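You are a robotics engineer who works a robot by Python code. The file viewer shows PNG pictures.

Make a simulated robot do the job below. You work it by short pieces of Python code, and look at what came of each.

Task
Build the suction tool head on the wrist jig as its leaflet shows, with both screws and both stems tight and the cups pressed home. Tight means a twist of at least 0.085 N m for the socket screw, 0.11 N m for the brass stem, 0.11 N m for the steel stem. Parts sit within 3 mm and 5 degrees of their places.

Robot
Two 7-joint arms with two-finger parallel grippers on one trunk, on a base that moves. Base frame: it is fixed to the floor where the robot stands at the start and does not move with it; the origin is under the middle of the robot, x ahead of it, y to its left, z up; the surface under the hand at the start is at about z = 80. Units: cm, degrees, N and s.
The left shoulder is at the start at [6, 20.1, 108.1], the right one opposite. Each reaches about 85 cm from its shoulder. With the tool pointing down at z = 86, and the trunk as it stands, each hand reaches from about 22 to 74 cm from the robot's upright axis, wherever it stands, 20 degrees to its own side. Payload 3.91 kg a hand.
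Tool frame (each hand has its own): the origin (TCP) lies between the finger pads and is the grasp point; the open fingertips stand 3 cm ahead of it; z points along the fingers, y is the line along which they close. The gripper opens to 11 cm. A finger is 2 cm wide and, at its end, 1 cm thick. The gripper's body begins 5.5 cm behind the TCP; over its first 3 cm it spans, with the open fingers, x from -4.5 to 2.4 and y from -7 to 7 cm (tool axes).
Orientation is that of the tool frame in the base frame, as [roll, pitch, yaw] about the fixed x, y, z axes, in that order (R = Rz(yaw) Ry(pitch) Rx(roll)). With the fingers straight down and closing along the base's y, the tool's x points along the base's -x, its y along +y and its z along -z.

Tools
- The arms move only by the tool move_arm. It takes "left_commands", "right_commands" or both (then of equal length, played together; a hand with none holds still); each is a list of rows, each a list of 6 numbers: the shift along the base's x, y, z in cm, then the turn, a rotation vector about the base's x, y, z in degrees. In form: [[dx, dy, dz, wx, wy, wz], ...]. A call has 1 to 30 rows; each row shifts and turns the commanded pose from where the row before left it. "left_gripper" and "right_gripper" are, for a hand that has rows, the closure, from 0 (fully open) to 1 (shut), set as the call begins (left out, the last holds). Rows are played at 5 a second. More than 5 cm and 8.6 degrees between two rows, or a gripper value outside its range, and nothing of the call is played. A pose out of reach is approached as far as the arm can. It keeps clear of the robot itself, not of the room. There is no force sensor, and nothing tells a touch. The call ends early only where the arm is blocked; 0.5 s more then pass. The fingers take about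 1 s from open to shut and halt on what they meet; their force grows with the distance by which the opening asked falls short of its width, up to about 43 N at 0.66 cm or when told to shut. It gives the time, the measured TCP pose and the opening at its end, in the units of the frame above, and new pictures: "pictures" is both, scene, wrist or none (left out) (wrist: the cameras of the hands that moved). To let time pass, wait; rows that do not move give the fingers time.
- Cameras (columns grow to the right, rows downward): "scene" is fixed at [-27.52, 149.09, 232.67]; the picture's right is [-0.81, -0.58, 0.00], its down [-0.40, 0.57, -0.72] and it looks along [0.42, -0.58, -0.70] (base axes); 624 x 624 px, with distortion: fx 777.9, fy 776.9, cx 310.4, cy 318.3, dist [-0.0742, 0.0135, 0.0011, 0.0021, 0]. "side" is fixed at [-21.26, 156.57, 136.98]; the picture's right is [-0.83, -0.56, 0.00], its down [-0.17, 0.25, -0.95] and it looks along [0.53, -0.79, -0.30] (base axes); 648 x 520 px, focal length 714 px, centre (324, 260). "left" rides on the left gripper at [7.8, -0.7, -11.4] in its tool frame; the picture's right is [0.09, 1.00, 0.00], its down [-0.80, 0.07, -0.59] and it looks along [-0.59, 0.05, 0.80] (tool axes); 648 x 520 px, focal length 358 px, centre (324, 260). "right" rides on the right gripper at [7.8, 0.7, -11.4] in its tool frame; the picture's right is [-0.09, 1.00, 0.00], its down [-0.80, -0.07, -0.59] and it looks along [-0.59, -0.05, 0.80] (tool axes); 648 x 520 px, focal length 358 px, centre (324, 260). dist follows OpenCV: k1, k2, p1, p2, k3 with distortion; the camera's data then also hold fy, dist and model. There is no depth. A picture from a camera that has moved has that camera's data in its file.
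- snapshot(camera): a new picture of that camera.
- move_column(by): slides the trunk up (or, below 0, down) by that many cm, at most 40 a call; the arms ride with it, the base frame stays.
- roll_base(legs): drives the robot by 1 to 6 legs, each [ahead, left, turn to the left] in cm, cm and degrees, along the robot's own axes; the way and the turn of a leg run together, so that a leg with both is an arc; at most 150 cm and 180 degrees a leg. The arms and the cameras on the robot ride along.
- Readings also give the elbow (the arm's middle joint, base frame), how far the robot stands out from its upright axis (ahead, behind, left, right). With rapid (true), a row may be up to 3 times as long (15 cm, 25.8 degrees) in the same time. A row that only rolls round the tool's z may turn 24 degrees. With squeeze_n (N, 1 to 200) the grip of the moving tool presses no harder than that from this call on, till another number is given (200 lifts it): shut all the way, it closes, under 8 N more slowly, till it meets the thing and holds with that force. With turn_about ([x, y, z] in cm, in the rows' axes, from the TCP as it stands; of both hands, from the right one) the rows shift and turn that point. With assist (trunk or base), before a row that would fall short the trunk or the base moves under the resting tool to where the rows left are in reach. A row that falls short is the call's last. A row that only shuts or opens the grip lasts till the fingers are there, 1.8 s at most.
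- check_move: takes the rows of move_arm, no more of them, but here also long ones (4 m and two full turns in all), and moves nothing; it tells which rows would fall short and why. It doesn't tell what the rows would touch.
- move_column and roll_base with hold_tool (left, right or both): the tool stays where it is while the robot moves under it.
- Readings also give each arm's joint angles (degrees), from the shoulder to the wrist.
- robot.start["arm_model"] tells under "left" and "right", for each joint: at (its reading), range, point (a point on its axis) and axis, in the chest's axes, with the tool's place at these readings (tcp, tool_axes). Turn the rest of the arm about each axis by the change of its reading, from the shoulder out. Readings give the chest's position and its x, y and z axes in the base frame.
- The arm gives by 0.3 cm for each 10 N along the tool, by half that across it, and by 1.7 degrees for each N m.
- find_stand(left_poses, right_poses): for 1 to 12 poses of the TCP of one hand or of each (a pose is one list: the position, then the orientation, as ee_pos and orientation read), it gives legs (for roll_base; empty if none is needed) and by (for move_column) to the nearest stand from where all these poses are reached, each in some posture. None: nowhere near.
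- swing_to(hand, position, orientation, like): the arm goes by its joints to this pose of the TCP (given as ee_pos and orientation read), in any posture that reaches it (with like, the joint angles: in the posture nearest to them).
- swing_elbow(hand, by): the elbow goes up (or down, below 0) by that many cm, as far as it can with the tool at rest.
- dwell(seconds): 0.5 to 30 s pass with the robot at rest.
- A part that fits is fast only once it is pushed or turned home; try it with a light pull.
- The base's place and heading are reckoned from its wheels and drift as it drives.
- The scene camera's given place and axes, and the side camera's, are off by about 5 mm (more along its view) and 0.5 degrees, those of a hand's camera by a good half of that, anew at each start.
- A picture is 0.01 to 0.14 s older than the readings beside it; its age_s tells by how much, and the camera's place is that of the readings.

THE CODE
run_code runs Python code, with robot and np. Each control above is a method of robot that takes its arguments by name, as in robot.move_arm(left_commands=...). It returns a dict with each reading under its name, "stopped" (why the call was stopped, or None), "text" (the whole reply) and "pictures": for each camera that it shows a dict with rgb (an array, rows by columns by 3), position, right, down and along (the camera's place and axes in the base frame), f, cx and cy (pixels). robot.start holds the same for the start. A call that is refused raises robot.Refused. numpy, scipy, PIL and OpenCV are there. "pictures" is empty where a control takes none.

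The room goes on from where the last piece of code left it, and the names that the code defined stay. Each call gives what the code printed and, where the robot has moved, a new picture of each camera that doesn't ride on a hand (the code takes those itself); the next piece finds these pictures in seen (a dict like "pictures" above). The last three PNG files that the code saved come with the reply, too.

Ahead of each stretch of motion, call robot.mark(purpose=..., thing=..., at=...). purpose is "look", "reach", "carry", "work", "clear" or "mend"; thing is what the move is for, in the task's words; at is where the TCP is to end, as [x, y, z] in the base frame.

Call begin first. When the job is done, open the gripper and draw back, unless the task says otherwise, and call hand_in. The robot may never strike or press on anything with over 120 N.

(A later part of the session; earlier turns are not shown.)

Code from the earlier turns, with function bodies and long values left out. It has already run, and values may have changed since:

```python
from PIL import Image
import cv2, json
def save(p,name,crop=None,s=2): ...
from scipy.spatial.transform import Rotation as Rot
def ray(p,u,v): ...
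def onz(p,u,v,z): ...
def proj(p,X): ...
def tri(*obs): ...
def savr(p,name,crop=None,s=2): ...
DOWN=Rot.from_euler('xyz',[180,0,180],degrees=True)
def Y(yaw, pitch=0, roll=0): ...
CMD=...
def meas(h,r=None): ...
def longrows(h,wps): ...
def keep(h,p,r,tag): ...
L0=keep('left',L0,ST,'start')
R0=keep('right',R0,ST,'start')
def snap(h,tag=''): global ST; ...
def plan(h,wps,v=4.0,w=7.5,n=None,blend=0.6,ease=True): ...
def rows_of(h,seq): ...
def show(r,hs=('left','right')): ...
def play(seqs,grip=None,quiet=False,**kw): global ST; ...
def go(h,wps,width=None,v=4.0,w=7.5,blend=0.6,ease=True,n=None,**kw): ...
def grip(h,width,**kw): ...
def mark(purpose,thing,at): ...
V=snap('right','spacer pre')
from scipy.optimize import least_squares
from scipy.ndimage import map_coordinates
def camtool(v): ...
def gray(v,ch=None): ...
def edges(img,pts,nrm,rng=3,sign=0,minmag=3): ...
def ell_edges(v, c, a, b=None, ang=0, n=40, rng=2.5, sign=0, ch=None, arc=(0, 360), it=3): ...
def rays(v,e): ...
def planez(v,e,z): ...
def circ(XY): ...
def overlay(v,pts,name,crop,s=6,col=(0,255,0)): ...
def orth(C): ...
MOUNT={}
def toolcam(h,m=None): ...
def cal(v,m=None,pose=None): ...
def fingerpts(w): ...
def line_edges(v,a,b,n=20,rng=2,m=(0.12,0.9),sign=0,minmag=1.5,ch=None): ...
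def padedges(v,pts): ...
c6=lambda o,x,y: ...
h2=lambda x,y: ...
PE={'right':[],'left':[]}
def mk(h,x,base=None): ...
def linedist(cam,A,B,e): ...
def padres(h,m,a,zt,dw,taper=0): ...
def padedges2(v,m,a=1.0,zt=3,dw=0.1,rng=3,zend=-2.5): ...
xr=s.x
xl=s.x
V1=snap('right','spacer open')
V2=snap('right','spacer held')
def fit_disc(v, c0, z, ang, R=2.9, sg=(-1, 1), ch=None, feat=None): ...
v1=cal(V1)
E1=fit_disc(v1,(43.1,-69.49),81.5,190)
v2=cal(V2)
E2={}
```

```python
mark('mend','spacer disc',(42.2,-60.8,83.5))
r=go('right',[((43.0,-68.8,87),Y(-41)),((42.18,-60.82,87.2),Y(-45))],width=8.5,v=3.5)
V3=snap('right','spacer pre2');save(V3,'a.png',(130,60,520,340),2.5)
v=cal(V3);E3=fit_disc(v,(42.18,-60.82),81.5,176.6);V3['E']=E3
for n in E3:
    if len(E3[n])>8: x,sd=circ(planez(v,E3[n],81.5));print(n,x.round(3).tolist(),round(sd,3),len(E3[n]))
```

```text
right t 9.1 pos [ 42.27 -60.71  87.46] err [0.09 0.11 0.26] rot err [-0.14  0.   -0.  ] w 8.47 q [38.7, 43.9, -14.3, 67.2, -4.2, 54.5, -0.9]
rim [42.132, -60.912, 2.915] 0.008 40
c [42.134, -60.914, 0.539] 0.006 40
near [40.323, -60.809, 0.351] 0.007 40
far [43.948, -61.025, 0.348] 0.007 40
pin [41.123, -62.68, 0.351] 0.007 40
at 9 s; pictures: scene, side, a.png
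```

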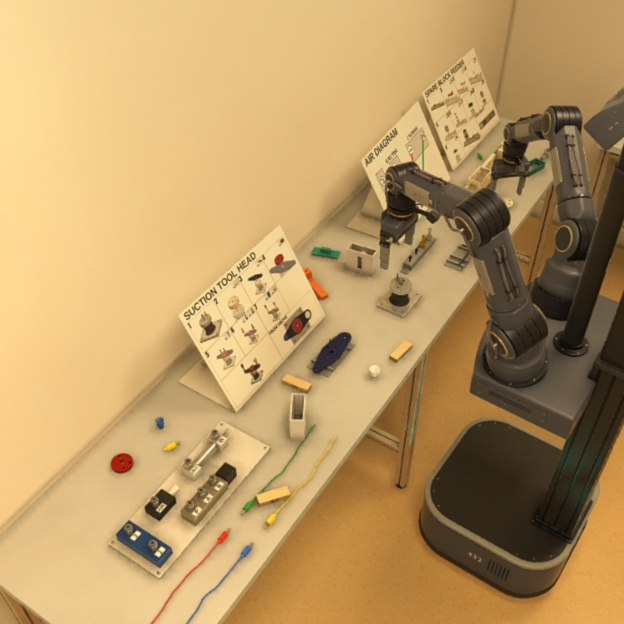

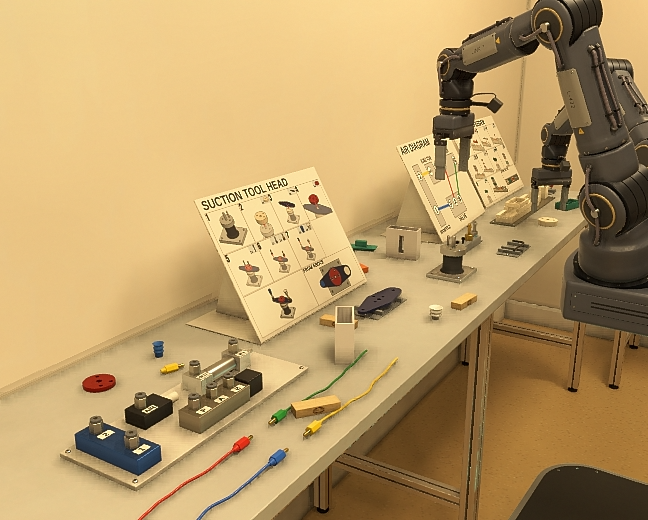

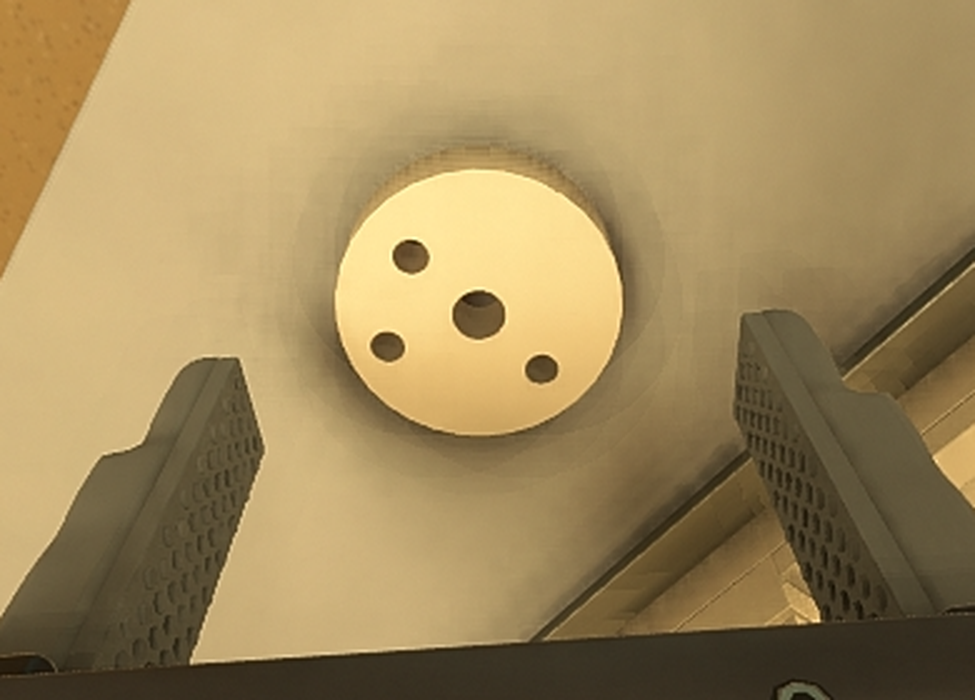

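```python
def rebase(h): CMD[h]=meas(h)
def disc_pose(v,E,z):
    c={n:circ(planez(v,E[n],z))[0] for n in E if len(E[n])>8}
    return c
rebase('right')
mark('reach','spacer disc',(42.1,-60.9,83.5))
r=go('right',[((42.14,-60.9,83.5),Y(-45))],v=3)
V4=snap('right','spacer open2');v=cal(V4);E4=fit_disc(v,(42.13,-60.91),81.5,176.6);V4['E']=E4
c=disc_pose(v,E4,81.5);print({k:x.round(3).tolist() for k,x in c.items()})
if 'c' in c and abs(c['c'][2]-.537)<.03 and np.linalg.norm(c['c'][:2]-[42.13,-60.91])<.3:
    r=grip('right',0)
V5=snap('right','spacer held');save(V5,'a.png',(170,100,480,340),3)
```

```text
right t 10.3 pos [ 42.07 -60.92  83.51] err [-0.07 -0.02  0.01] rot err [-0.14 -0.14  0.1 ] w 8.47 q [40.5, 48.1, -13.8, 66.8, -3.6, 50.5, -1.6]
{'rim': [42.311, -60.974, 2.929], 'c': [42.31, -60.977, 0.544], 'near': [40.488, -60.874, 0.357], 'far': [44.139, -61.082, 0.352], 'pin': [41.298, -62.749, 0.354]}
right t 11.7 pos [ 42.05 -60.94  83.55] err [-0.09 -0.04  0.05] rot err [0.21 0.07 0.1 ] w 5.67 q [40.6, 48.2, -13.8, 66.5, -3.6, 51.0, -1.7]
at 12 s; pictures: scene, side, a.png
```

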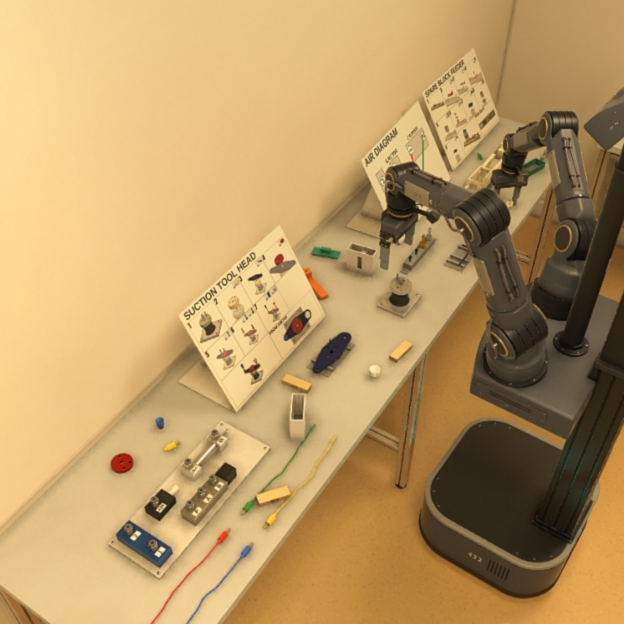

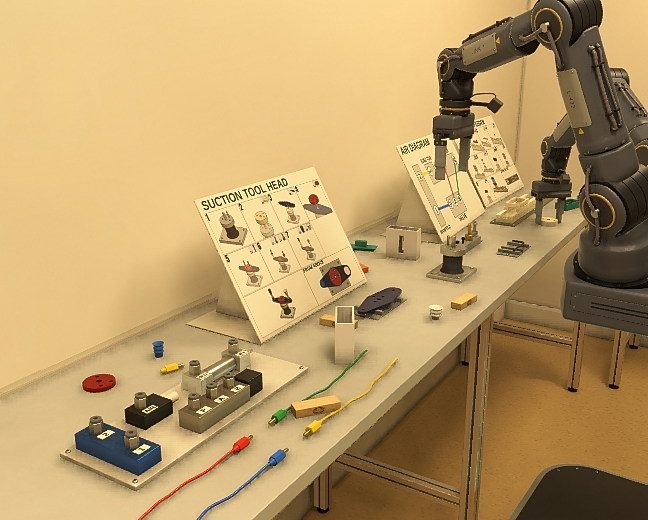

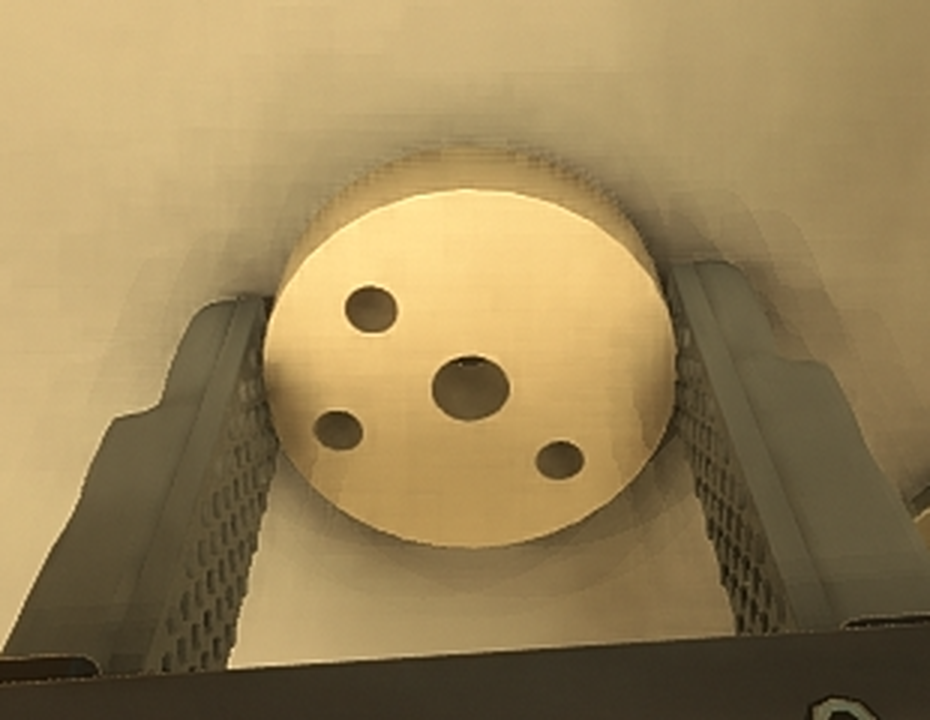

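```python
def tv(v):
    d=dict(v);d.update(toolcam(v['hand']));return d
def circ_res(cam,e,c,nrm,rad):
    d=rays(cam,e);t=((c-cam['position'])@nrm)/(d@nrm);X=cam['position']+d*t[:,None]
    return (np.linalg.norm(X-c,axis=1)-rad)*cam['f']/t
FE=dict(rim=(0,0,2.9),c=(0,0,.537),near=(1.8,0,.35),far=(1.8,180,.35),pin=(2.025,63.5,.35))
def part_res(cam,E,p,R,FE):
    out=[]
    for n,e in E.items():
        if len(e)<3: continue
        rr,a,rad=FE[n][:3];dz=FE[n][3] if len(FE[n])>3 else 0
        out.append(circ_res(cam,e,p+R.apply([rr*np.cos(np.radians(a)),rr*np.sin(np.radians(a)),dz]),R.apply([0,0,1]),rad))
    return np.concatenate(out)
def fit_part(cam,E,p0,R0_,FE):
    s=least_squares(lambda x:part_res(cam,E,p0+x[:3],Rot.from_rotvec(x[3:],degrees=True)*R0_,FE),np.zeros(6),loss='soft_l1',f_scale=.3)
    return p0+s.x[:3],Rot.from_rotvec(s.x[3:],degrees=True)*R0_,np.std(s.fun)
v=cal(V5);E5=fit_disc(v,(42.15,-61.05),81.5,176.6);V5['E']=E5
for W in(V,V3,V4,V5):
    c=circ(planez(cal(W),W['E']['c'],81.5))[0]
    p,R,sd=fit_part(cal(W),W['E'],np.array([c[0],c[1],81.5]),Rot.from_euler('z',190 if W is V else 177,degrees=True),FE)
    print(W['tag'],p,R.as_euler('xyz',degrees=True),round(sd,2),'in tool',W['R'].inv().apply(p-W['tcp']),(W['R'].inv()*R).as_euler('xyz',degrees=True))
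l=cal(L0);EB={}
for n,(u,v_,a) in dict(c=(927,353,4.7),pin=(905,380,3),near=(897,351,3),far=(958,354,3),wide=(814,346,3.3),narrow=(1047,357,3.3)).items():
    print(n,planez(l,[h2(u,v_)],82.3)[0])
print(robot.check_move(left_commands=longrows('left',[((50.3,28.5,92),Y(-88)),((50.3,28.5,84),Y(-88)),((50.3,28.5,100),Y(-88)),((46.4,.2,100),Y(-88)),((46.4,.2,91),Y(-88))]))['text'])
```

```text
spacer pre [ 43.08 -69.46  81.58] [  -0.53    0.39 -169.8 ] 0.13 in tool [-0.62 -1.11 10.45] [179.45  -0.11 -50.  ]
spacer pre2 [ 42.1  -60.88  81.6 ] [ -0.21   0.09 176.68] 0.15 in tool [ 0.01 -0.23  5.86] [179.65  -0.09 -41.68]
spacer open2 [ 42.25 -60.91  81.64] [ -0.22   0.28 176.89] 0.17 in tool [-0.12  0.14  1.87] [179.64  -0.13 -41.79]
spacer held [ 42.14 -61.04  81.65] [ -0.3    0.44 176.93] 0.21 in tool [-0.14 -0.01  1.9 ] [179.91  -0.52 -41.83]
c [50.24 29.15 82.3 ]
pin [52.03 28.38 82.3 ]
near [50.27 27.36 82.3 ]
far [50.14 30.98 82.3 ]
wide [50.4  22.45 82.3 ]
narrow [49.85 36.27 82.3 ]
every row is in reach
at 12 s; pictures: scene, side
```

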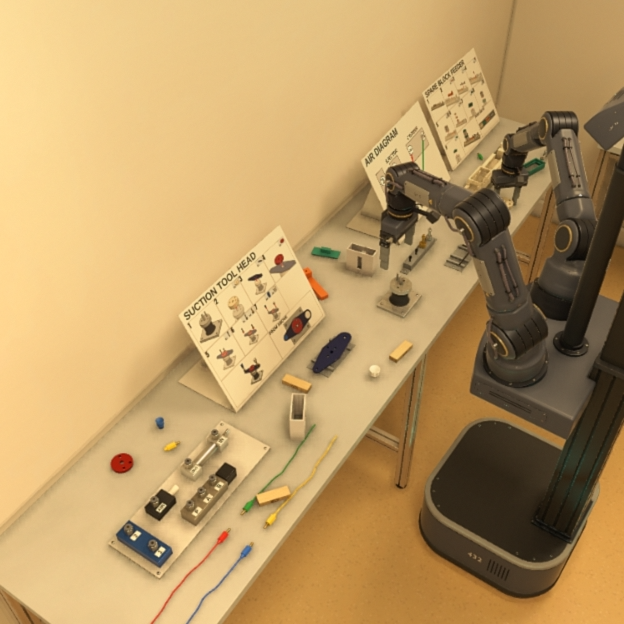

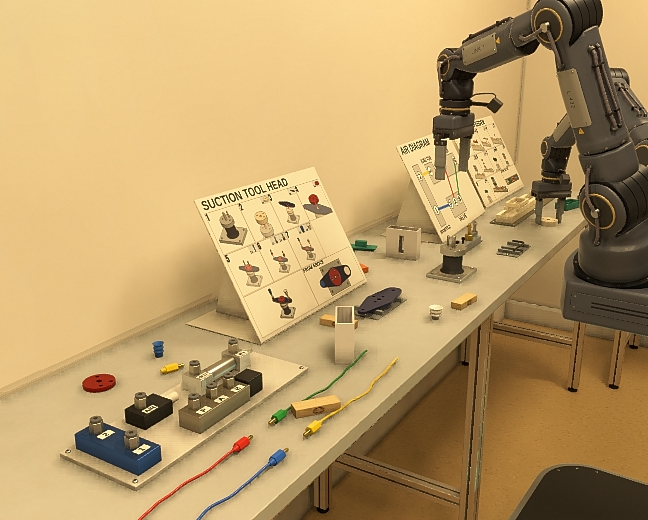

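```python
rebase('left');rebase('right')
mark('reach','dark bar',(50.2,29.1,83.9))
r=go('left',[((50.2,29.1,93),Y(-88))],width=8.5)
LB=snap('left','bar pre');save(LB,'b.png',(100,0,560,340),2.5)
mark('carry','spacer disc',(46.4,0.2,90.4))
r=go('right',[((42.0,-60.3,91),Y(-42)),((42,-48,101),Y(-20)),((46.4,0.2,103),Y(50.3))])
V6=snap('right','jig view');save(V6,'a.png',(100,0,560,340),2.8)
```

```text
left t 15.6 pos [49.93 29.25 93.02] err [-0.27  0.15  0.02] rot err [-0.01  0.3   0.1 ] w 8.51 q [14.7, 35.9, 8.4, 92.1, -31.1, 53.8, -76.9]
right t 21.0 pos [ 46.44   0.25 102.49] err [ 0.04  0.05 -0.51] rot err [ 0.22 -0.05 -0.2 ] w 5.67 q [-21.1, 41.1, 15.1, 86.4, -28.6, 67.9, -2.3]
at 21 s; pictures: scene, side, b.png, a.png
```

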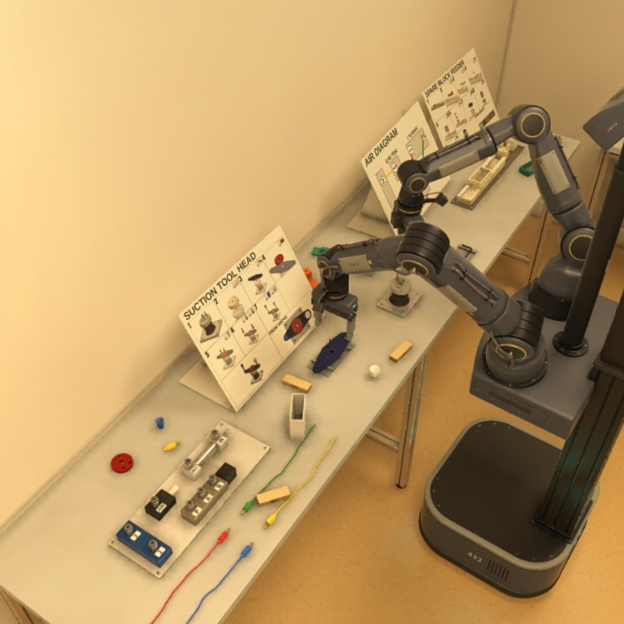

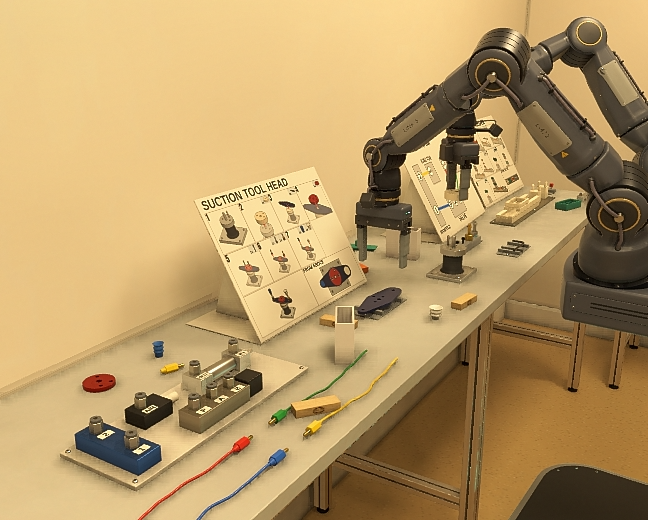

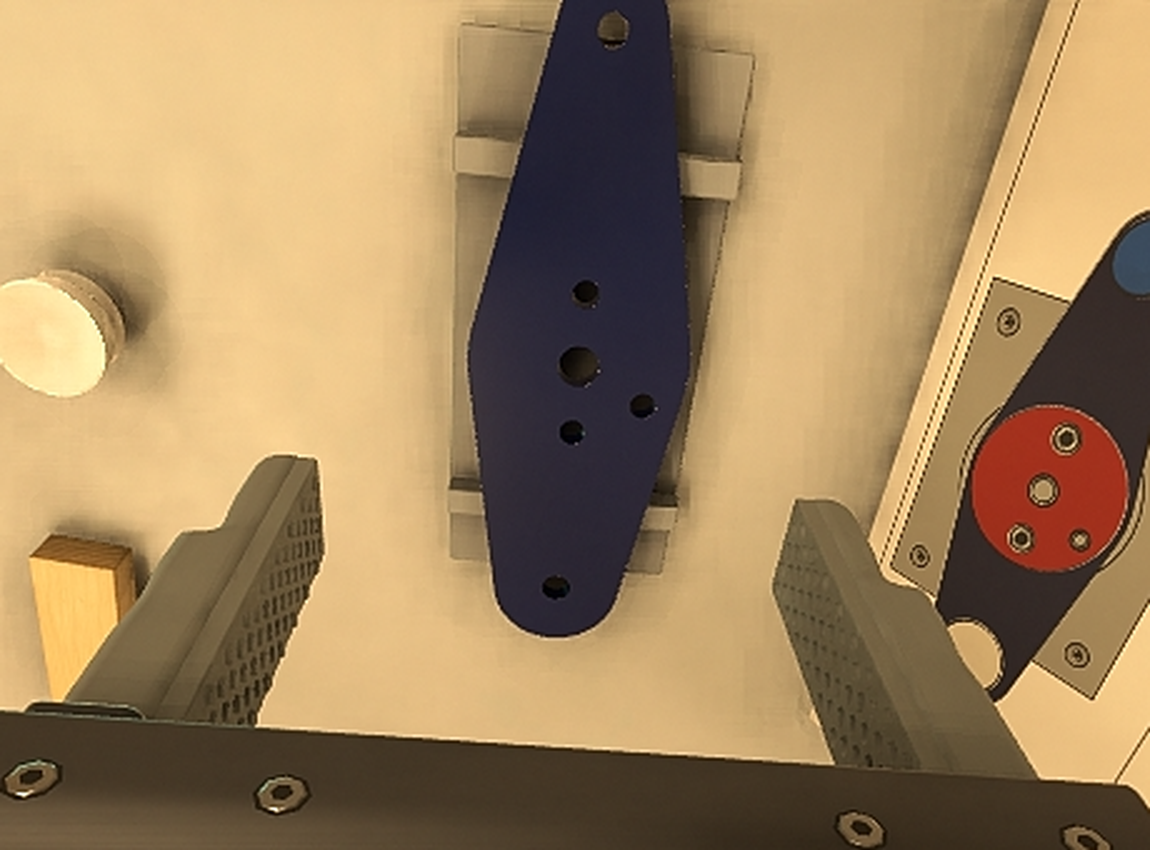

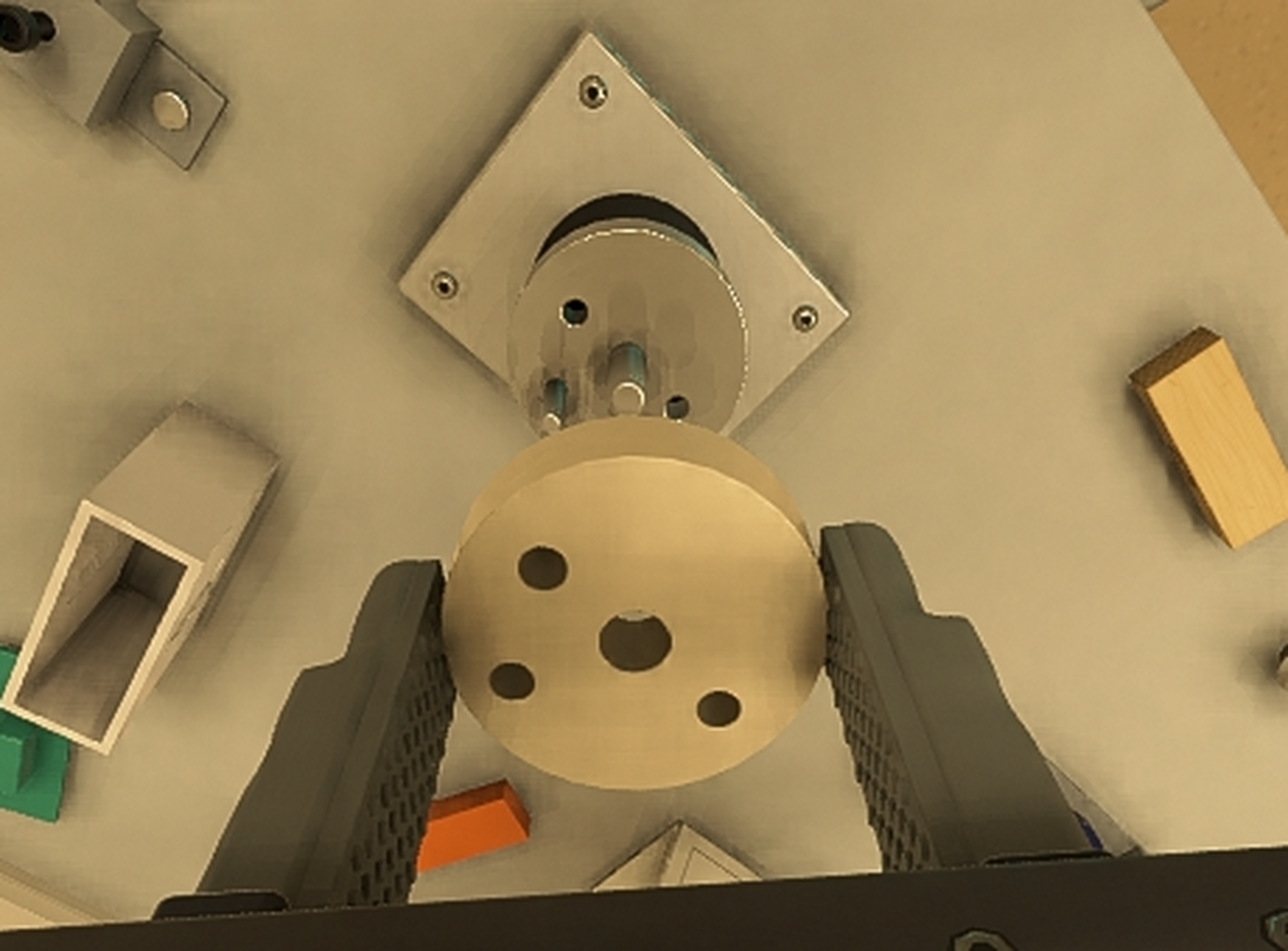

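```python
def tile(items,name,cols=None):
    ims=[]
    for v,crop,s in items:
        im=Image.fromarray(v['rgb'] if isinstance(v,dict) else v).crop(crop);ims.append(im.resize((int(im.width*s),int(im.height*s)),Image.BICUBIC))
    W=sum(i.width for i in ims);H=max(i.height for i in ims);o=Image.new('RGB',(W,H));x=0
    for i in ims:o.paste(i,(x,0));x+=i.width
    o.save(name)
tile([(V6,(235,5,410,165),7)],'a.png')
tile([(L0,(150,60,275,175),6),(R0,(455,80,590,195),6)],'b.png')
```

```text
at 21 s; pictures: a.png, b.png
```

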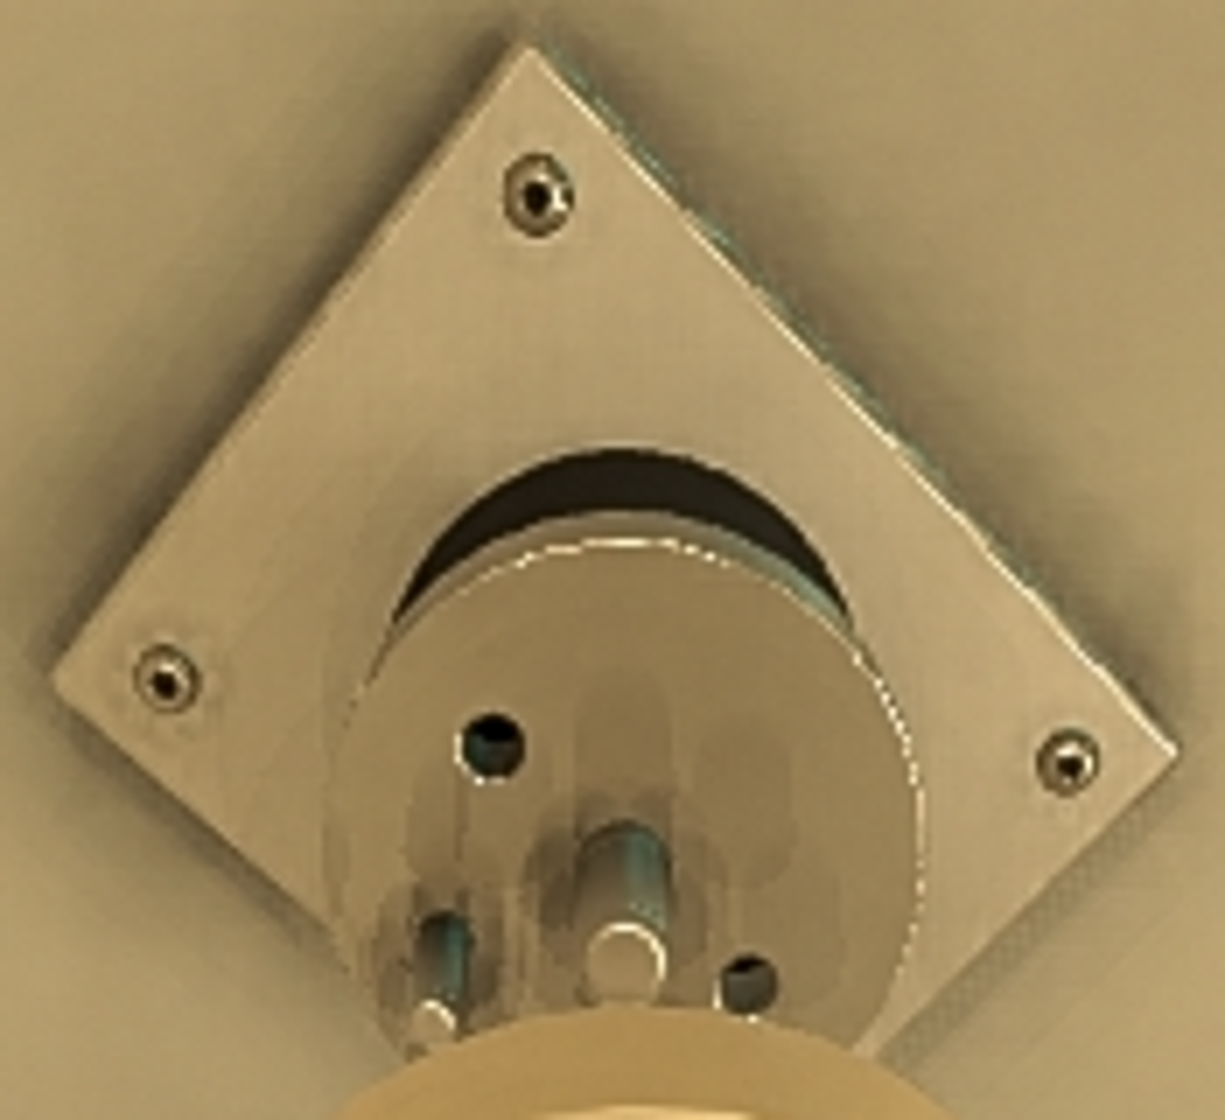

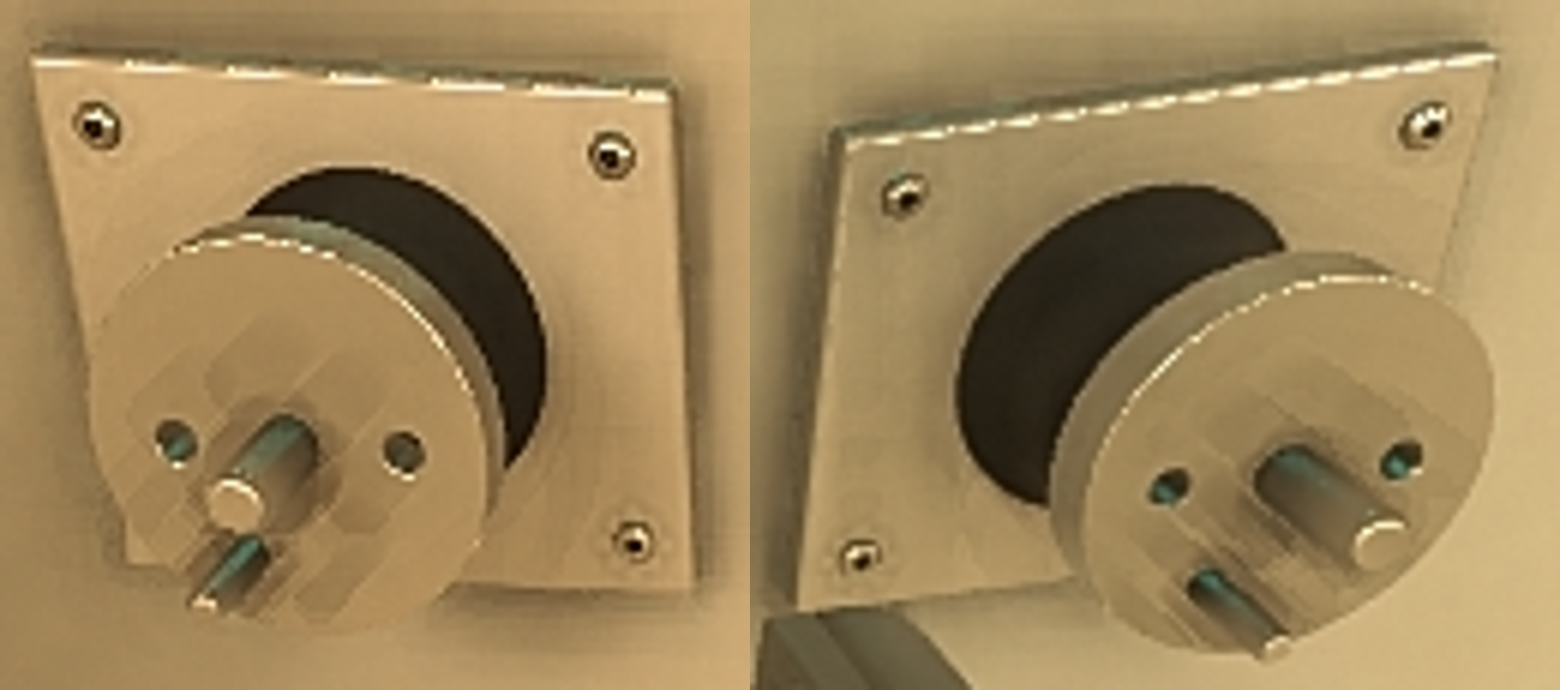

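```python
def pk(o,s,x,y,off=0): return np.array([o[0]+(x-off)/s-.5,o[1]+y/s-.5])
V6['J']={k:pk((235,5),7,*q) for k,q in dict(mm=(535,196),pm=(164,682),mp=(1069,764),near=(492,747),far=(748,985),boss=(624,963),pin=(432,1022)).items()}
L0['J']={k:pk((150,60),6,*q) for k,q in dict(mm=(94,128),mp=(609,158),pp=(633,545),near=(176,442),far=(404,453),boss=(234,503),pin=(205,606)).items()}
R0['J']={k:pk((455,80),6,*q,750) for k,q in dict(mm=(906,198),mp=(1429,126),pm=(860,560),near=(1168,487),far=(1402,459),boss=(1380,543),pin=(1271,651)).items()}
# free points
V6['F']=dict(rack=pk((100,0),2.8,170,109),wood1=pk((100,0),2.8,1224,338),wood2=pk((100,0),2.8,1141,393),wood3=pk((100,0),2.8,1235,548))
L0['F']=dict(rack=h2(220,309),wood2=h2(698,47),wood3=h2(850,77),bc=h2(927,353),bn=h2(1047,357),bw=h2(814,346),bp=h2(905,380))
R0['F']=dict(rack=h2(800,384))
LB['F']=dict(bc=pk((100,0),2.5,579,366),bn=pk((100,0),2.5,613,29),bw=pk((100,0),2.5,556,587),bp=pk((100,0),2.5,643,405),wood2=pk((100,0),2.5,30,556) if False else None)
LB['F']={k:x for k,x in LB['F'].items() if x is not None}
PE['left'].append((LB,padedges2(LB,MOUNT['left'],.98,3,.17)))
PE['right'].append((V3,padedges2(V3,MOUNT['right'],.98,3,.17)))
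def jigpts(j):
    x,y,yaw,s,zs,zf,zb,zp=j[:8];R=Rot.from_euler('z',yaw,degrees=True);o=np.array([x,y,0])
    a=np.radians(-90+63.5)
    d=dict(mm=(-s,-s,zs),pm=(s,-s,zs),mp=(-s,s,zs),pp=(s,s,zs),near=(0,-1.8,zf),far=(0,1.8,zf),boss=(0,0,zb),pin=(2.025*np.cos(a),2.025*np.sin(a),zp))
    return {k:o+R.apply(q) for k,q in d.items()}
J=np.array([46.44,0.22,2.0,4.42,81.05,87.0,89.9,89.4])
def vpose(v,d): return v['tcp']+d[:3],Rot.from_rotvec(d[3:],degrees=True)*v['R']
def BA(views,J,extra=None,verbose=True):
    names=sorted({k for v in views for k in v.get('F',{}) if sum(k in w.get('F',{}) for w in views)>1})
    F0=[tri(*[(cal(v),*v['F'][k]) for v in views if k in v.get('F',{})])[0] for k in names]
    x0=np.r_[xl[:6],xr[:6],.983,.17,J,np.zeros(6*len(views)),np.ravel(F0)]
    def un(x):
        n=6*len(views);k=14+len(J)
        return {'left':mk('left',x[:6]),'right':mk('right',x[6:12])},x[12],x[13],x[14:k],x[k:k+n].reshape(-1,6),dict(zip(names,x[k+n:].reshape(-1,3)))
    def f(x):
        M,a,dw,j,D,F=un(x);jp=jigpts(j);out=[]
        for v,d in zip(views,D):
            c=cal(v,M[v['hand']],vpose(v,d))
            for k,uv in v.get('J',{}).items(): out.append((proj(c,jp[k])-uv)/.25)
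            for k,uv in v.get('F',{}).items():
                if k in F: out.append((proj(c,F[k])-uv)/.5)
            out.append(d/np.array([.06,.06,.06,.15,.15,.15]))
        for h in PE: out.append(padres(h,M[h],a,3,dw)/1.2)
        return np.concatenate(out)
    s=least_squares(f,x0,loss='soft_l1',f_scale=2);M,a,dw,j,D,F=un(s.x)
    sd=np.sqrt(np.diag(np.linalg.inv(s.jac.T@s.jac)))
    if verbose:
        print('xl',s.x[:6].round(3).tolist(),sd[:6],'\nxr',s.x[6:12].round(3).tolist(),sd[6:12],'a,dw',a,dw,'\nJ',j.round(3).tolist(),sd[14:22]);print(D);print(F)
        jp=jigpts(j)
        for v,d in zip(views,D):
            c=cal(v,M[v['hand']],vpose(v,d));print(v['tag'],{k:(proj(c,jp[k])-uv).round(1).tolist() for k,uv in v.get('J',{}).items()})
    return s.x,M,j,D,F
x,M,j,D,F=BA([L0,R0,V6,LB],J)
```

```text
xl [0.396, 0.094, -0.543, 0.02, 0.365, 0.077] [0.04 0.04 0.05 0.08 0.17 0.13] 
xr [0.208, -0.111, 0.376, -0.054, -0.116, 0.185] [0.04 0.02 0.05 0.06 0.14 0.09] a,dw 0.9783654225356774 0.13205458162799988 
J [46.393, 0.247, 1.68, 3.899, 81.314, 86.932, 89.821, 89.361] [0.07 0.06 0.3  0.02 0.19 0.13 0.12 0.11]
[[ 0.04  0.04 -0.    0.    0.08 -0.03]
 [ 0.03  0.02 -0.02  0.04  0.06  0.01]
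 [-0.06 -0.08  0.03  0.16  0.47 -0.02]
 [-0.02  0.01 -0.    0.01  0.02  0.  ]]
{'bc': array([50.43, 29.47, 81.45]), 'bn': array([50.15, 36.78, 81.34]), 'bp': array([52.27, 28.66, 81.49]), 'bw': array([50.64, 22.63, 81.47]), 'rack': array([ 51.69, -12.31,  80.7 ]), 'wood2': array([36.55, 13.92, 81.26]), 'wood3': array([37.01, 21.33, 81.41])}
start {'mm': [4.1, -4.4], 'mp': [-4.9, -4.6], 'pp': [-4.3, 5.0], 'near': [0.2, -0.3], 'far': [-0.0, 0.1], 'boss': [0.3, 0.4], 'pin': [0.0, 0.4]}
start {'mm': [6.2, -5.5], 'mp': [-2.7, -3.2], 'pm': [4.0, 4.4], 'near': [-0.0, 0.2], 'far': [-0.4, 0.5], 'boss': [-0.3, 0.4], 'pin': [0.2, -0.3]}
jig view {'mm': [9.2, 0.0], 'pm': [0.1, 9.4], 'mp': [0.2, -7.1], 'near': [-0.1, -0.1], 'far': [-0.5, 0.4], 'boss': [0.1, -0.0], 'pin': [-0.4, -0.3]}
bar pre {}
at 21 s; pictures: none, as the robot has not moved
```

```python
def jigpts(j):
    x,y,yaw,s,zs,zf,zb,zp,sx=j[:9];R=Rot.from_euler('z',yaw,degrees=True);o=np.array([x,y,0])
    a=np.radians(-90+63.5)
    d=dict(mm=(-sx,-s,zs),pm=(sx,-s,zs),mp=(-sx,s,zs),pp=(sx,s,zs),near=(0,-1.8,zf),far=(0,1.8,zf),boss=(0,0,zb),pin=(2.025*np.cos(a),2.025*np.sin(a),zp))
    return {k:o+R.apply(q) for k,q in d.items()}
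J=np.array([46.44,0.22,2.0,4.42,81.05,87.0,89.9,89.4,3.4])
x,M,j,D,F=BA([L0,R0,V6,LB],J)
```

```text
xl [0.433, 0.058, -0.514, -0.046, 0.165, -0.047] [0.04 0.03 0.05 0.08 0.16 0.12] 
xr [0.234, -0.099, 0.394, -0.023, -0.255, 0.222] [0.03 0.02 0.05 0.06 0.11 0.09] a,dw 0.980282429971167 0.13299157694368677 
J [46.507, 0.27, 2.196, 4.397, 81.138, 86.936, 89.81, 89.34, 3.393] [0.06 0.05 0.13 0.02 0.13 0.11 0.11 0.1 ]
[[ 0.04  0.02 -0.02  0.06  0.02  0.04]
 [ 0.02  0.02 -0.01  0.06 -0.05 -0.05]
 [-0.06 -0.05  0.03  0.01  0.11  0.03]
 [-0.    0.    0.    0.01  0.    0.02]]
{'bc': array([50.45, 29.48, 81.62]), 'bn': array([50.15, 36.74, 81.56]), 'bp': array([52.28, 28.68, 81.66]), 'bw': array([50.67, 22.66, 81.62]), 'rack': array([ 51.93, -12.33,  80.57]), 'wood2': array([36.7 , 13.95, 81.12]), 'wood3': array([37.15, 21.4 , 81.22])}
start {'mm': [0.2, 0.1], 'mp': [-0.0, -0.1], 'pp': [-0.0, -0.2], 'near': [-0.1, -0.3], 'far': [-0.3, -0.2], 'boss': [0.2, 0.3], 'pin': [0.1, 0.3]}
start {'mm': [-0.1, -0.2], 'mp': [0.1, 0.1], 'pm': [0.1, 0.0], 'near': [0.1, 0.1], 'far': [-0.2, 0.1], 'boss': [-0.3, 0.2], 'pin': [0.4, -0.5]}
jig view {'mm': [0.0, -0.1], 'pm': [-0.0, 0.1], 'mp': [0.1, 0.1], 'near': [-0.0, -0.1], 'far': [-0.0, 0.2], 'boss': [0.1, 0.0], 'pin': [-0.2, -0.2]}
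bar pre {}
at 21 s; pictures: none, as the robot has not moved
```

```python
MOUNT.update(M);J=j.copy();xl=x[:6];xr=x[6:12]
def held_disc(W,p0,R0_,FE,sg=(-1,1),ch=None,skip=()):
    cam=tv(W);E={}
    for n,f_ in FE.items():
        if n in skip: continue
        rr,a,rad=f_[:3];th=np.linspace(0,2*np.pi,24,endpoint=False)
        X=p0+R0_.apply(np.stack([rr*np.cos(np.radians(a))+rad*np.cos(th),rr*np.sin(np.radians(a))+rad*np.sin(th),0*th],1))
        (cx,cy),(A,B),an=cv2.fitEllipse(proj(cam,X).astype(np.float32))
        E[n]=ell_edges(cam,(cx,cy),A/2,B/2,an,rng=2.5,sign=0 if n=='rim' else sg[1],ch=ch,it=1 if n=='rim' else 3)
    p,R,sd=fit_part(cam,E,p0,R0_,FE);return p,R,sd,E
p0=np.array([-0.14,-0.01,1.9]);R0_=Rot.from_euler('xyz',[179.91,-0.52,-41.83],degrees=True)
for W in(V5,V6):
    hp,hR,sd,_=held_disc(W,p0,R0_,FE);print(hp,hR.as_euler('xyz',degrees=True),sd)
def tcp_for(hp,hR,pos,yaw,level=False):
    # TCP pose that puts the held part's origin at pos with its x axis at yaw
    Rw=Rot.from_euler('z',yaw,degrees=True)*hR.inv()
    if not level:
        e=(Rw*DOWN.inv()).as_euler('zyx',degrees=True)[0];Rw=Y(e)
    return np.array(pos)-Rw.apply(hp),Rw
tp,tR=tcp_for(hp,hR,[J[0],J[1],92.0],270+J[2]);print(tp,(tR*DOWN.inv()).as_euler('zyx',degrees=True))
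CMD['right']=vpose(V6,D[2])
mark('carry','spacer disc',(tp[0],tp[1],90.3))
r=go('right',[(tp,tR)],v=3)
V7=snap('right','spacer hover');save(V7,'a.png',(170,30,480,300),4)
```

```text
[-0.17 -0.01  1.92] [179.94  -0.47 -41.85] 0.199643807722028
[-0.17 -0.01  1.92] [179.99  -0.47 -41.85] 0.3206215027918538
[46.39  0.14 93.92] [50.34  0.   -0.  ]
right t 22.4 pos [46.45  0.19 94.03] err [0.06 0.05 0.11] rot err [ 0.22 -0.05 -0.24] w 5.67 q [-19.7, 48.1, 11.9, 91.4, -32.4, 55.6, 0.3]
at 22 s; pictures: scene, side, a.png
```

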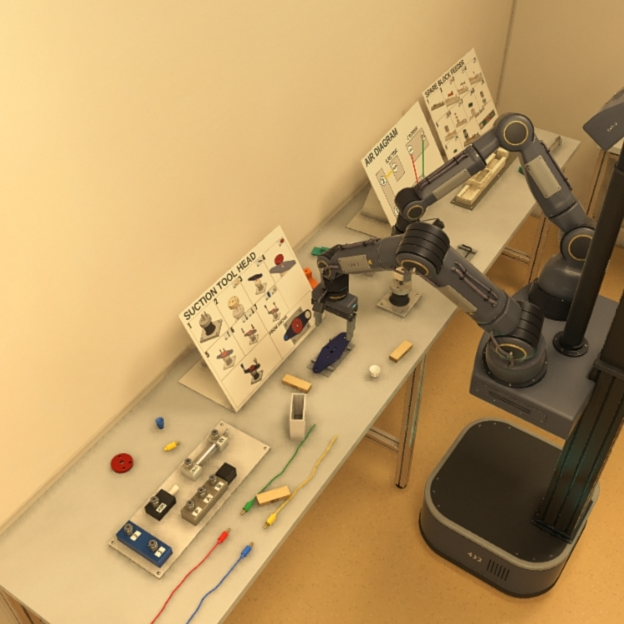

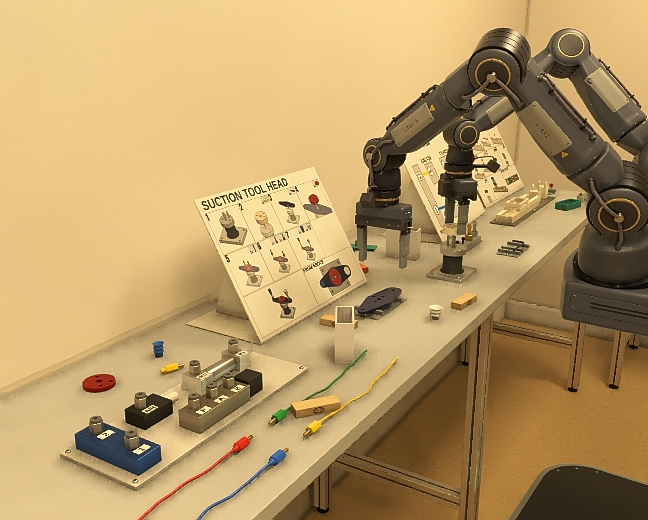

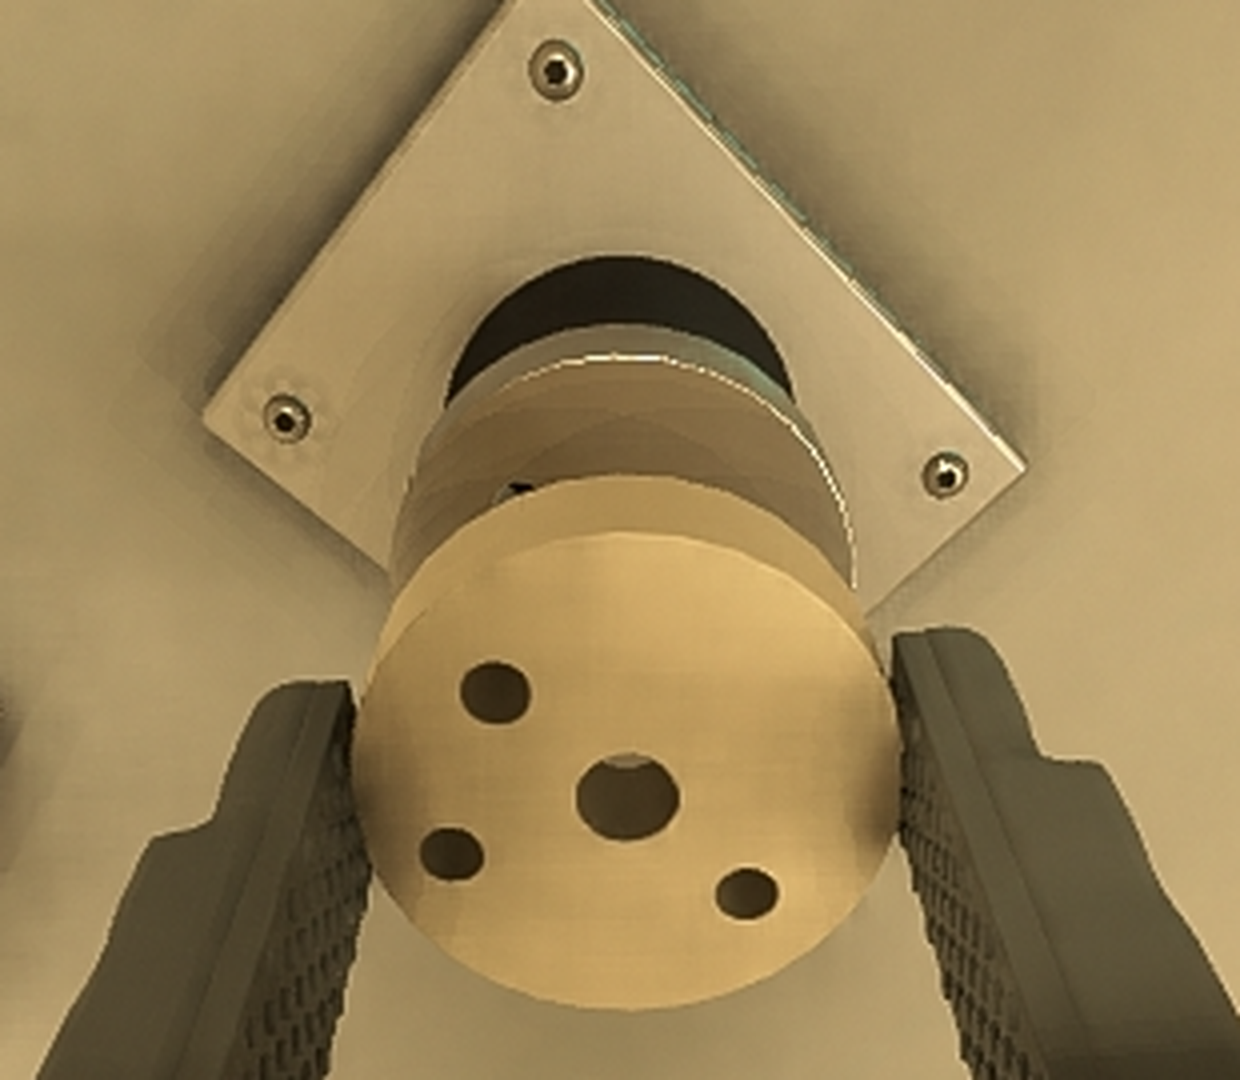

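```python
def blob(v,uv,rad=1.8,srch=3):
    g=gray(v);gs=cv2.GaussianBlur(g,(0,0),0.9);u0,v0=int(round(uv[0])),int(round(uv[1]))
    w=gs[v0-srch:v0+srch+1,u0-srch:u0+srch+1];i,j_=np.unravel_index(w.argmin(),w.shape);c=np.array([u0-srch+j_,v0-srch+i],float)
    yy,xx=np.mgrid[-4:4.01:.25,-4:4.01:.25]
    for k in range(4):
        val=map_coordinates(g,[c[1]+yy,c[0]+xx],order=1);m=(xx**2+yy**2)<(rad+.8)**2
        lo=val[m].min();th=lo+.45*(np.percentile(val[m],75)-lo);wt=np.clip(th-val,0,None)*m
        c=c+np.array([(wt*xx).sum(),(wt*yy).sum()])/wt.sum()
    return c
def arc_edges(v,c,rad,a0,a1,n=30,rng=2.5,sign=0,minmag=12,ch=None):
    # edge points on a level circle, for azimuths a0..a1 measured from the direction toward the camera
    d=v['position']-c;az=np.arctan2(d[1],d[0]);th=az+np.radians(np.linspace(a0,a1,n))
    U=np.stack([np.cos(th),np.sin(th),0*th],1)
    p=proj(v,c+rad*U);t=proj(v,c+rad*U+.01*np.cross([0,0,1],U))-p;nr=np.stack([t[:,1],-t[:,0]],1);nr/=np.linalg.norm(nr,axis=1)[:,None]
    o=proj(v,c+(rad+.01)*U)-p;nr*=np.sign((nr*o).sum(1))[:,None]
    e,ok=edges(gray(v,ch),p,nr,rng,sign,minmag);return e[ok]
UP=np.array([0,0,1.])
vs=[cal(v,None,vpose(v,d)) for v,d in zip([L0,R0,V6],D)]
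cb=np.array([2.75,80.9]);cf=np.array([3.1,85.8])
for it in range(3):
    rg=5 if it==0 else 2
    Eb=[arc_edges(v,np.array([J[0],J[1],cb[1]]),cb[0],-50,50,sign=1,rng=rg) for v in vs]
    Ef=[arc_edges(v,np.array([J[0],J[1],cf[1]]),cf[0],-35,35,sign=-1,rng=rg) for v in vs]
    for nm,EE,c in(('b',Eb,cb),('f',Ef,cf)):
        s=least_squares(lambda x:np.concatenate([circ_res(v,e,np.array([J[0],J[1],x[1]]),UP,x[0]) for v,e in zip(vs,EE)]),c,loss='soft_l1',f_scale=.3);c[:]=s.x
        if it==2:print(nm,s.x,np.std(s.fun),[len(e) for e in EE])
def locate(W,screws=('mm','pm','mp','pp'),rims='bf',extra=None,ps=.15,rs=.2,verbose=True,pose=None):
    jp=jigpts(J);d=np.zeros(6)
    if pose is not None: d=np.r_[pose[0]-W['tcp'],(pose[1]*W['R'].inv()).as_rotvec(degrees=True)]
    for it in range(2):
        v=cal(W,None,vpose(W,d));B={k:blob(v,proj(v,jp[k]),srch=4 if it==0 else 1) for k in screws}
        eb=arc_edges(v,np.array([J[0],J[1],cb[1]]),cb[0],-50,50,sign=1,rng=4 if it==0 else 1.5) if 'b' in rims else []
        ef=arc_edges(v,np.array([J[0],J[1],cf[1]]),cf[0],-35,35,sign=-1,rng=4 if it==0 else 1.5) if 'f' in rims else []
        def f(d):
            c=cal(W,None,vpose(W,d));o=[(proj(c,jp[k])-B[k])/.25 for k in B]
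            if len(eb):o.append(circ_res(c,eb,np.array([J[0],J[1],cb[1]]),UP,cb[0])/.6)
            if len(ef):o.append(circ_res(c,ef,np.array([J[0],J[1],cf[1]]),UP,cf[0])/.6)
            if extra:o.append(extra(c))
            o.append(d/np.array([ps]*3+[rs]*3));return np.concatenate(o)
        s=least_squares(f,d,loss='soft_l1',f_scale=1.5);d=s.x
    if verbose:print('locate d',d.round(3).tolist(),'screw res',(s.fun[:2*len(B)]*.25).round(1),'n',len(eb),len(ef),'rms',np.std(s.fun).round(2))
    W['pose']=vpose(W,d);W['J']=dict(W.get('J',{}),**B);return W['pose']
p,R=locate(V7,('mm','pm','mp'))
hp,hR,sd,_=held_disc(V7,hp,hR,FE)
print('disc top',p+R.apply(hp),'bottom',p+R.apply(hp+hR.apply([0,0,-1.45])),(R*hR).as_euler('xyz',degrees=True),'jig',J[:3])
```

```text
b [ 2.98 80.99] 0.1718670900589971 [30, 30, 30]
f [ 3.14 85.61] 0.14853117213745695 [30, 30, 30]
locate d [-0.086, -0.068, 0.039, -0.09, 0.119, 0.109] screw res [-0.4 -0.3  0.1 -0.3  0.1 -0.1] n 30 30 rms 0.38
disc top [46.48  0.25 92.14] bottom [46.48  0.27 90.69] [ -0.1    0.58 -87.91] jig [46.51  0.27  2.2 ]
at 22 s; pictures: none, as the robot has not moved
```

```python
CMD['right']=(p,R)
tR=Rot.from_euler('xyz',[0.05,-0.3,0.1],degrees=True)*R
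tp=np.array([J[0],J[1],89.0])-tR.apply(hp+hR.apply([0,0,-1.45]))
mark('work','spacer disc',(tp[0],tp[1],90.3))
r=go('right',[(tp,tR)],v=.8,blend=.4)
V8=snap('right','spacer in');p,R=locate(V8,('mm','pm','mp'));hp2,hR2,sd,_=held_disc(V8,hp,hR,FE)
print('in hand',hp2,hR2.as_euler('xyz',degrees=True),'bottom',p+R.apply(hp2+hR2.apply([0,0,-1.45])))
if abs(hp2[2]-hp[2])<.08 and abs(p[2]-tp[2])<.25:
    CMD['right']=(np.array([tp[0],tp[1],p[2]]),tR)
    r=go('right',[(tp+[0,0,-2.15],tR)],v=.9,blend=.4)
    V8=snap('right','spacer down');p,R=locate(V8,('mm','pm','mp'));hp2,hR2,sd,_=held_disc(V8,hp,hR,FE)
    print('in hand',hp2,hR2.as_euler('xyz',degrees=True),'top',p+R.apply(hp2),(R*hR2).as_euler('xyz',degrees=True))
save(V8,'a.png',(170,60,480,300),3)
```

```text
right t 23.6 pos [46.44  0.15 92.58] err [0.06 0.03 0.2 ] rot err [-0.22 -0.13  0.29] w 5.67 q [-19.8, 49.7, 11.1, 91.9, -33.5, 53.5, 0.7]
locate d [-0.037, 0.02, -0.072, -0.055, 0.029, 0.141] screw res [-0.2  1.  -0.1 -0.4  0.3 -0.1] n 30 30 rms 0.59
in hand [-0.17 -0.01  1.93] [179.94  -0.46 -41.86] bottom [46.53  0.31 89.13]
right t 24.8 pos [46.54  0.35 90.47] err [0.16 0.23 0.24] rot err [-0.22 -0.13  0.39] w 5.67 q [-19.5, 52.1, 10.1, 92.3, -34.4, 50.7, 1.2]
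locate d [-0.126, -0.166, -0.185, -0.124, 0.068, 0.165] screw res [-0.2  0.7 -0.1 -0.5  0.2 -0.2] n 30 30 rms 0.54
in hand [-0.16 -0.01  1.91] [-179.9    -0.29  -41.81] top [46.53  0.3  88.38] [  0.38   0.12 -87.33]
at 25 s; pictures: scene, side, a.png
```

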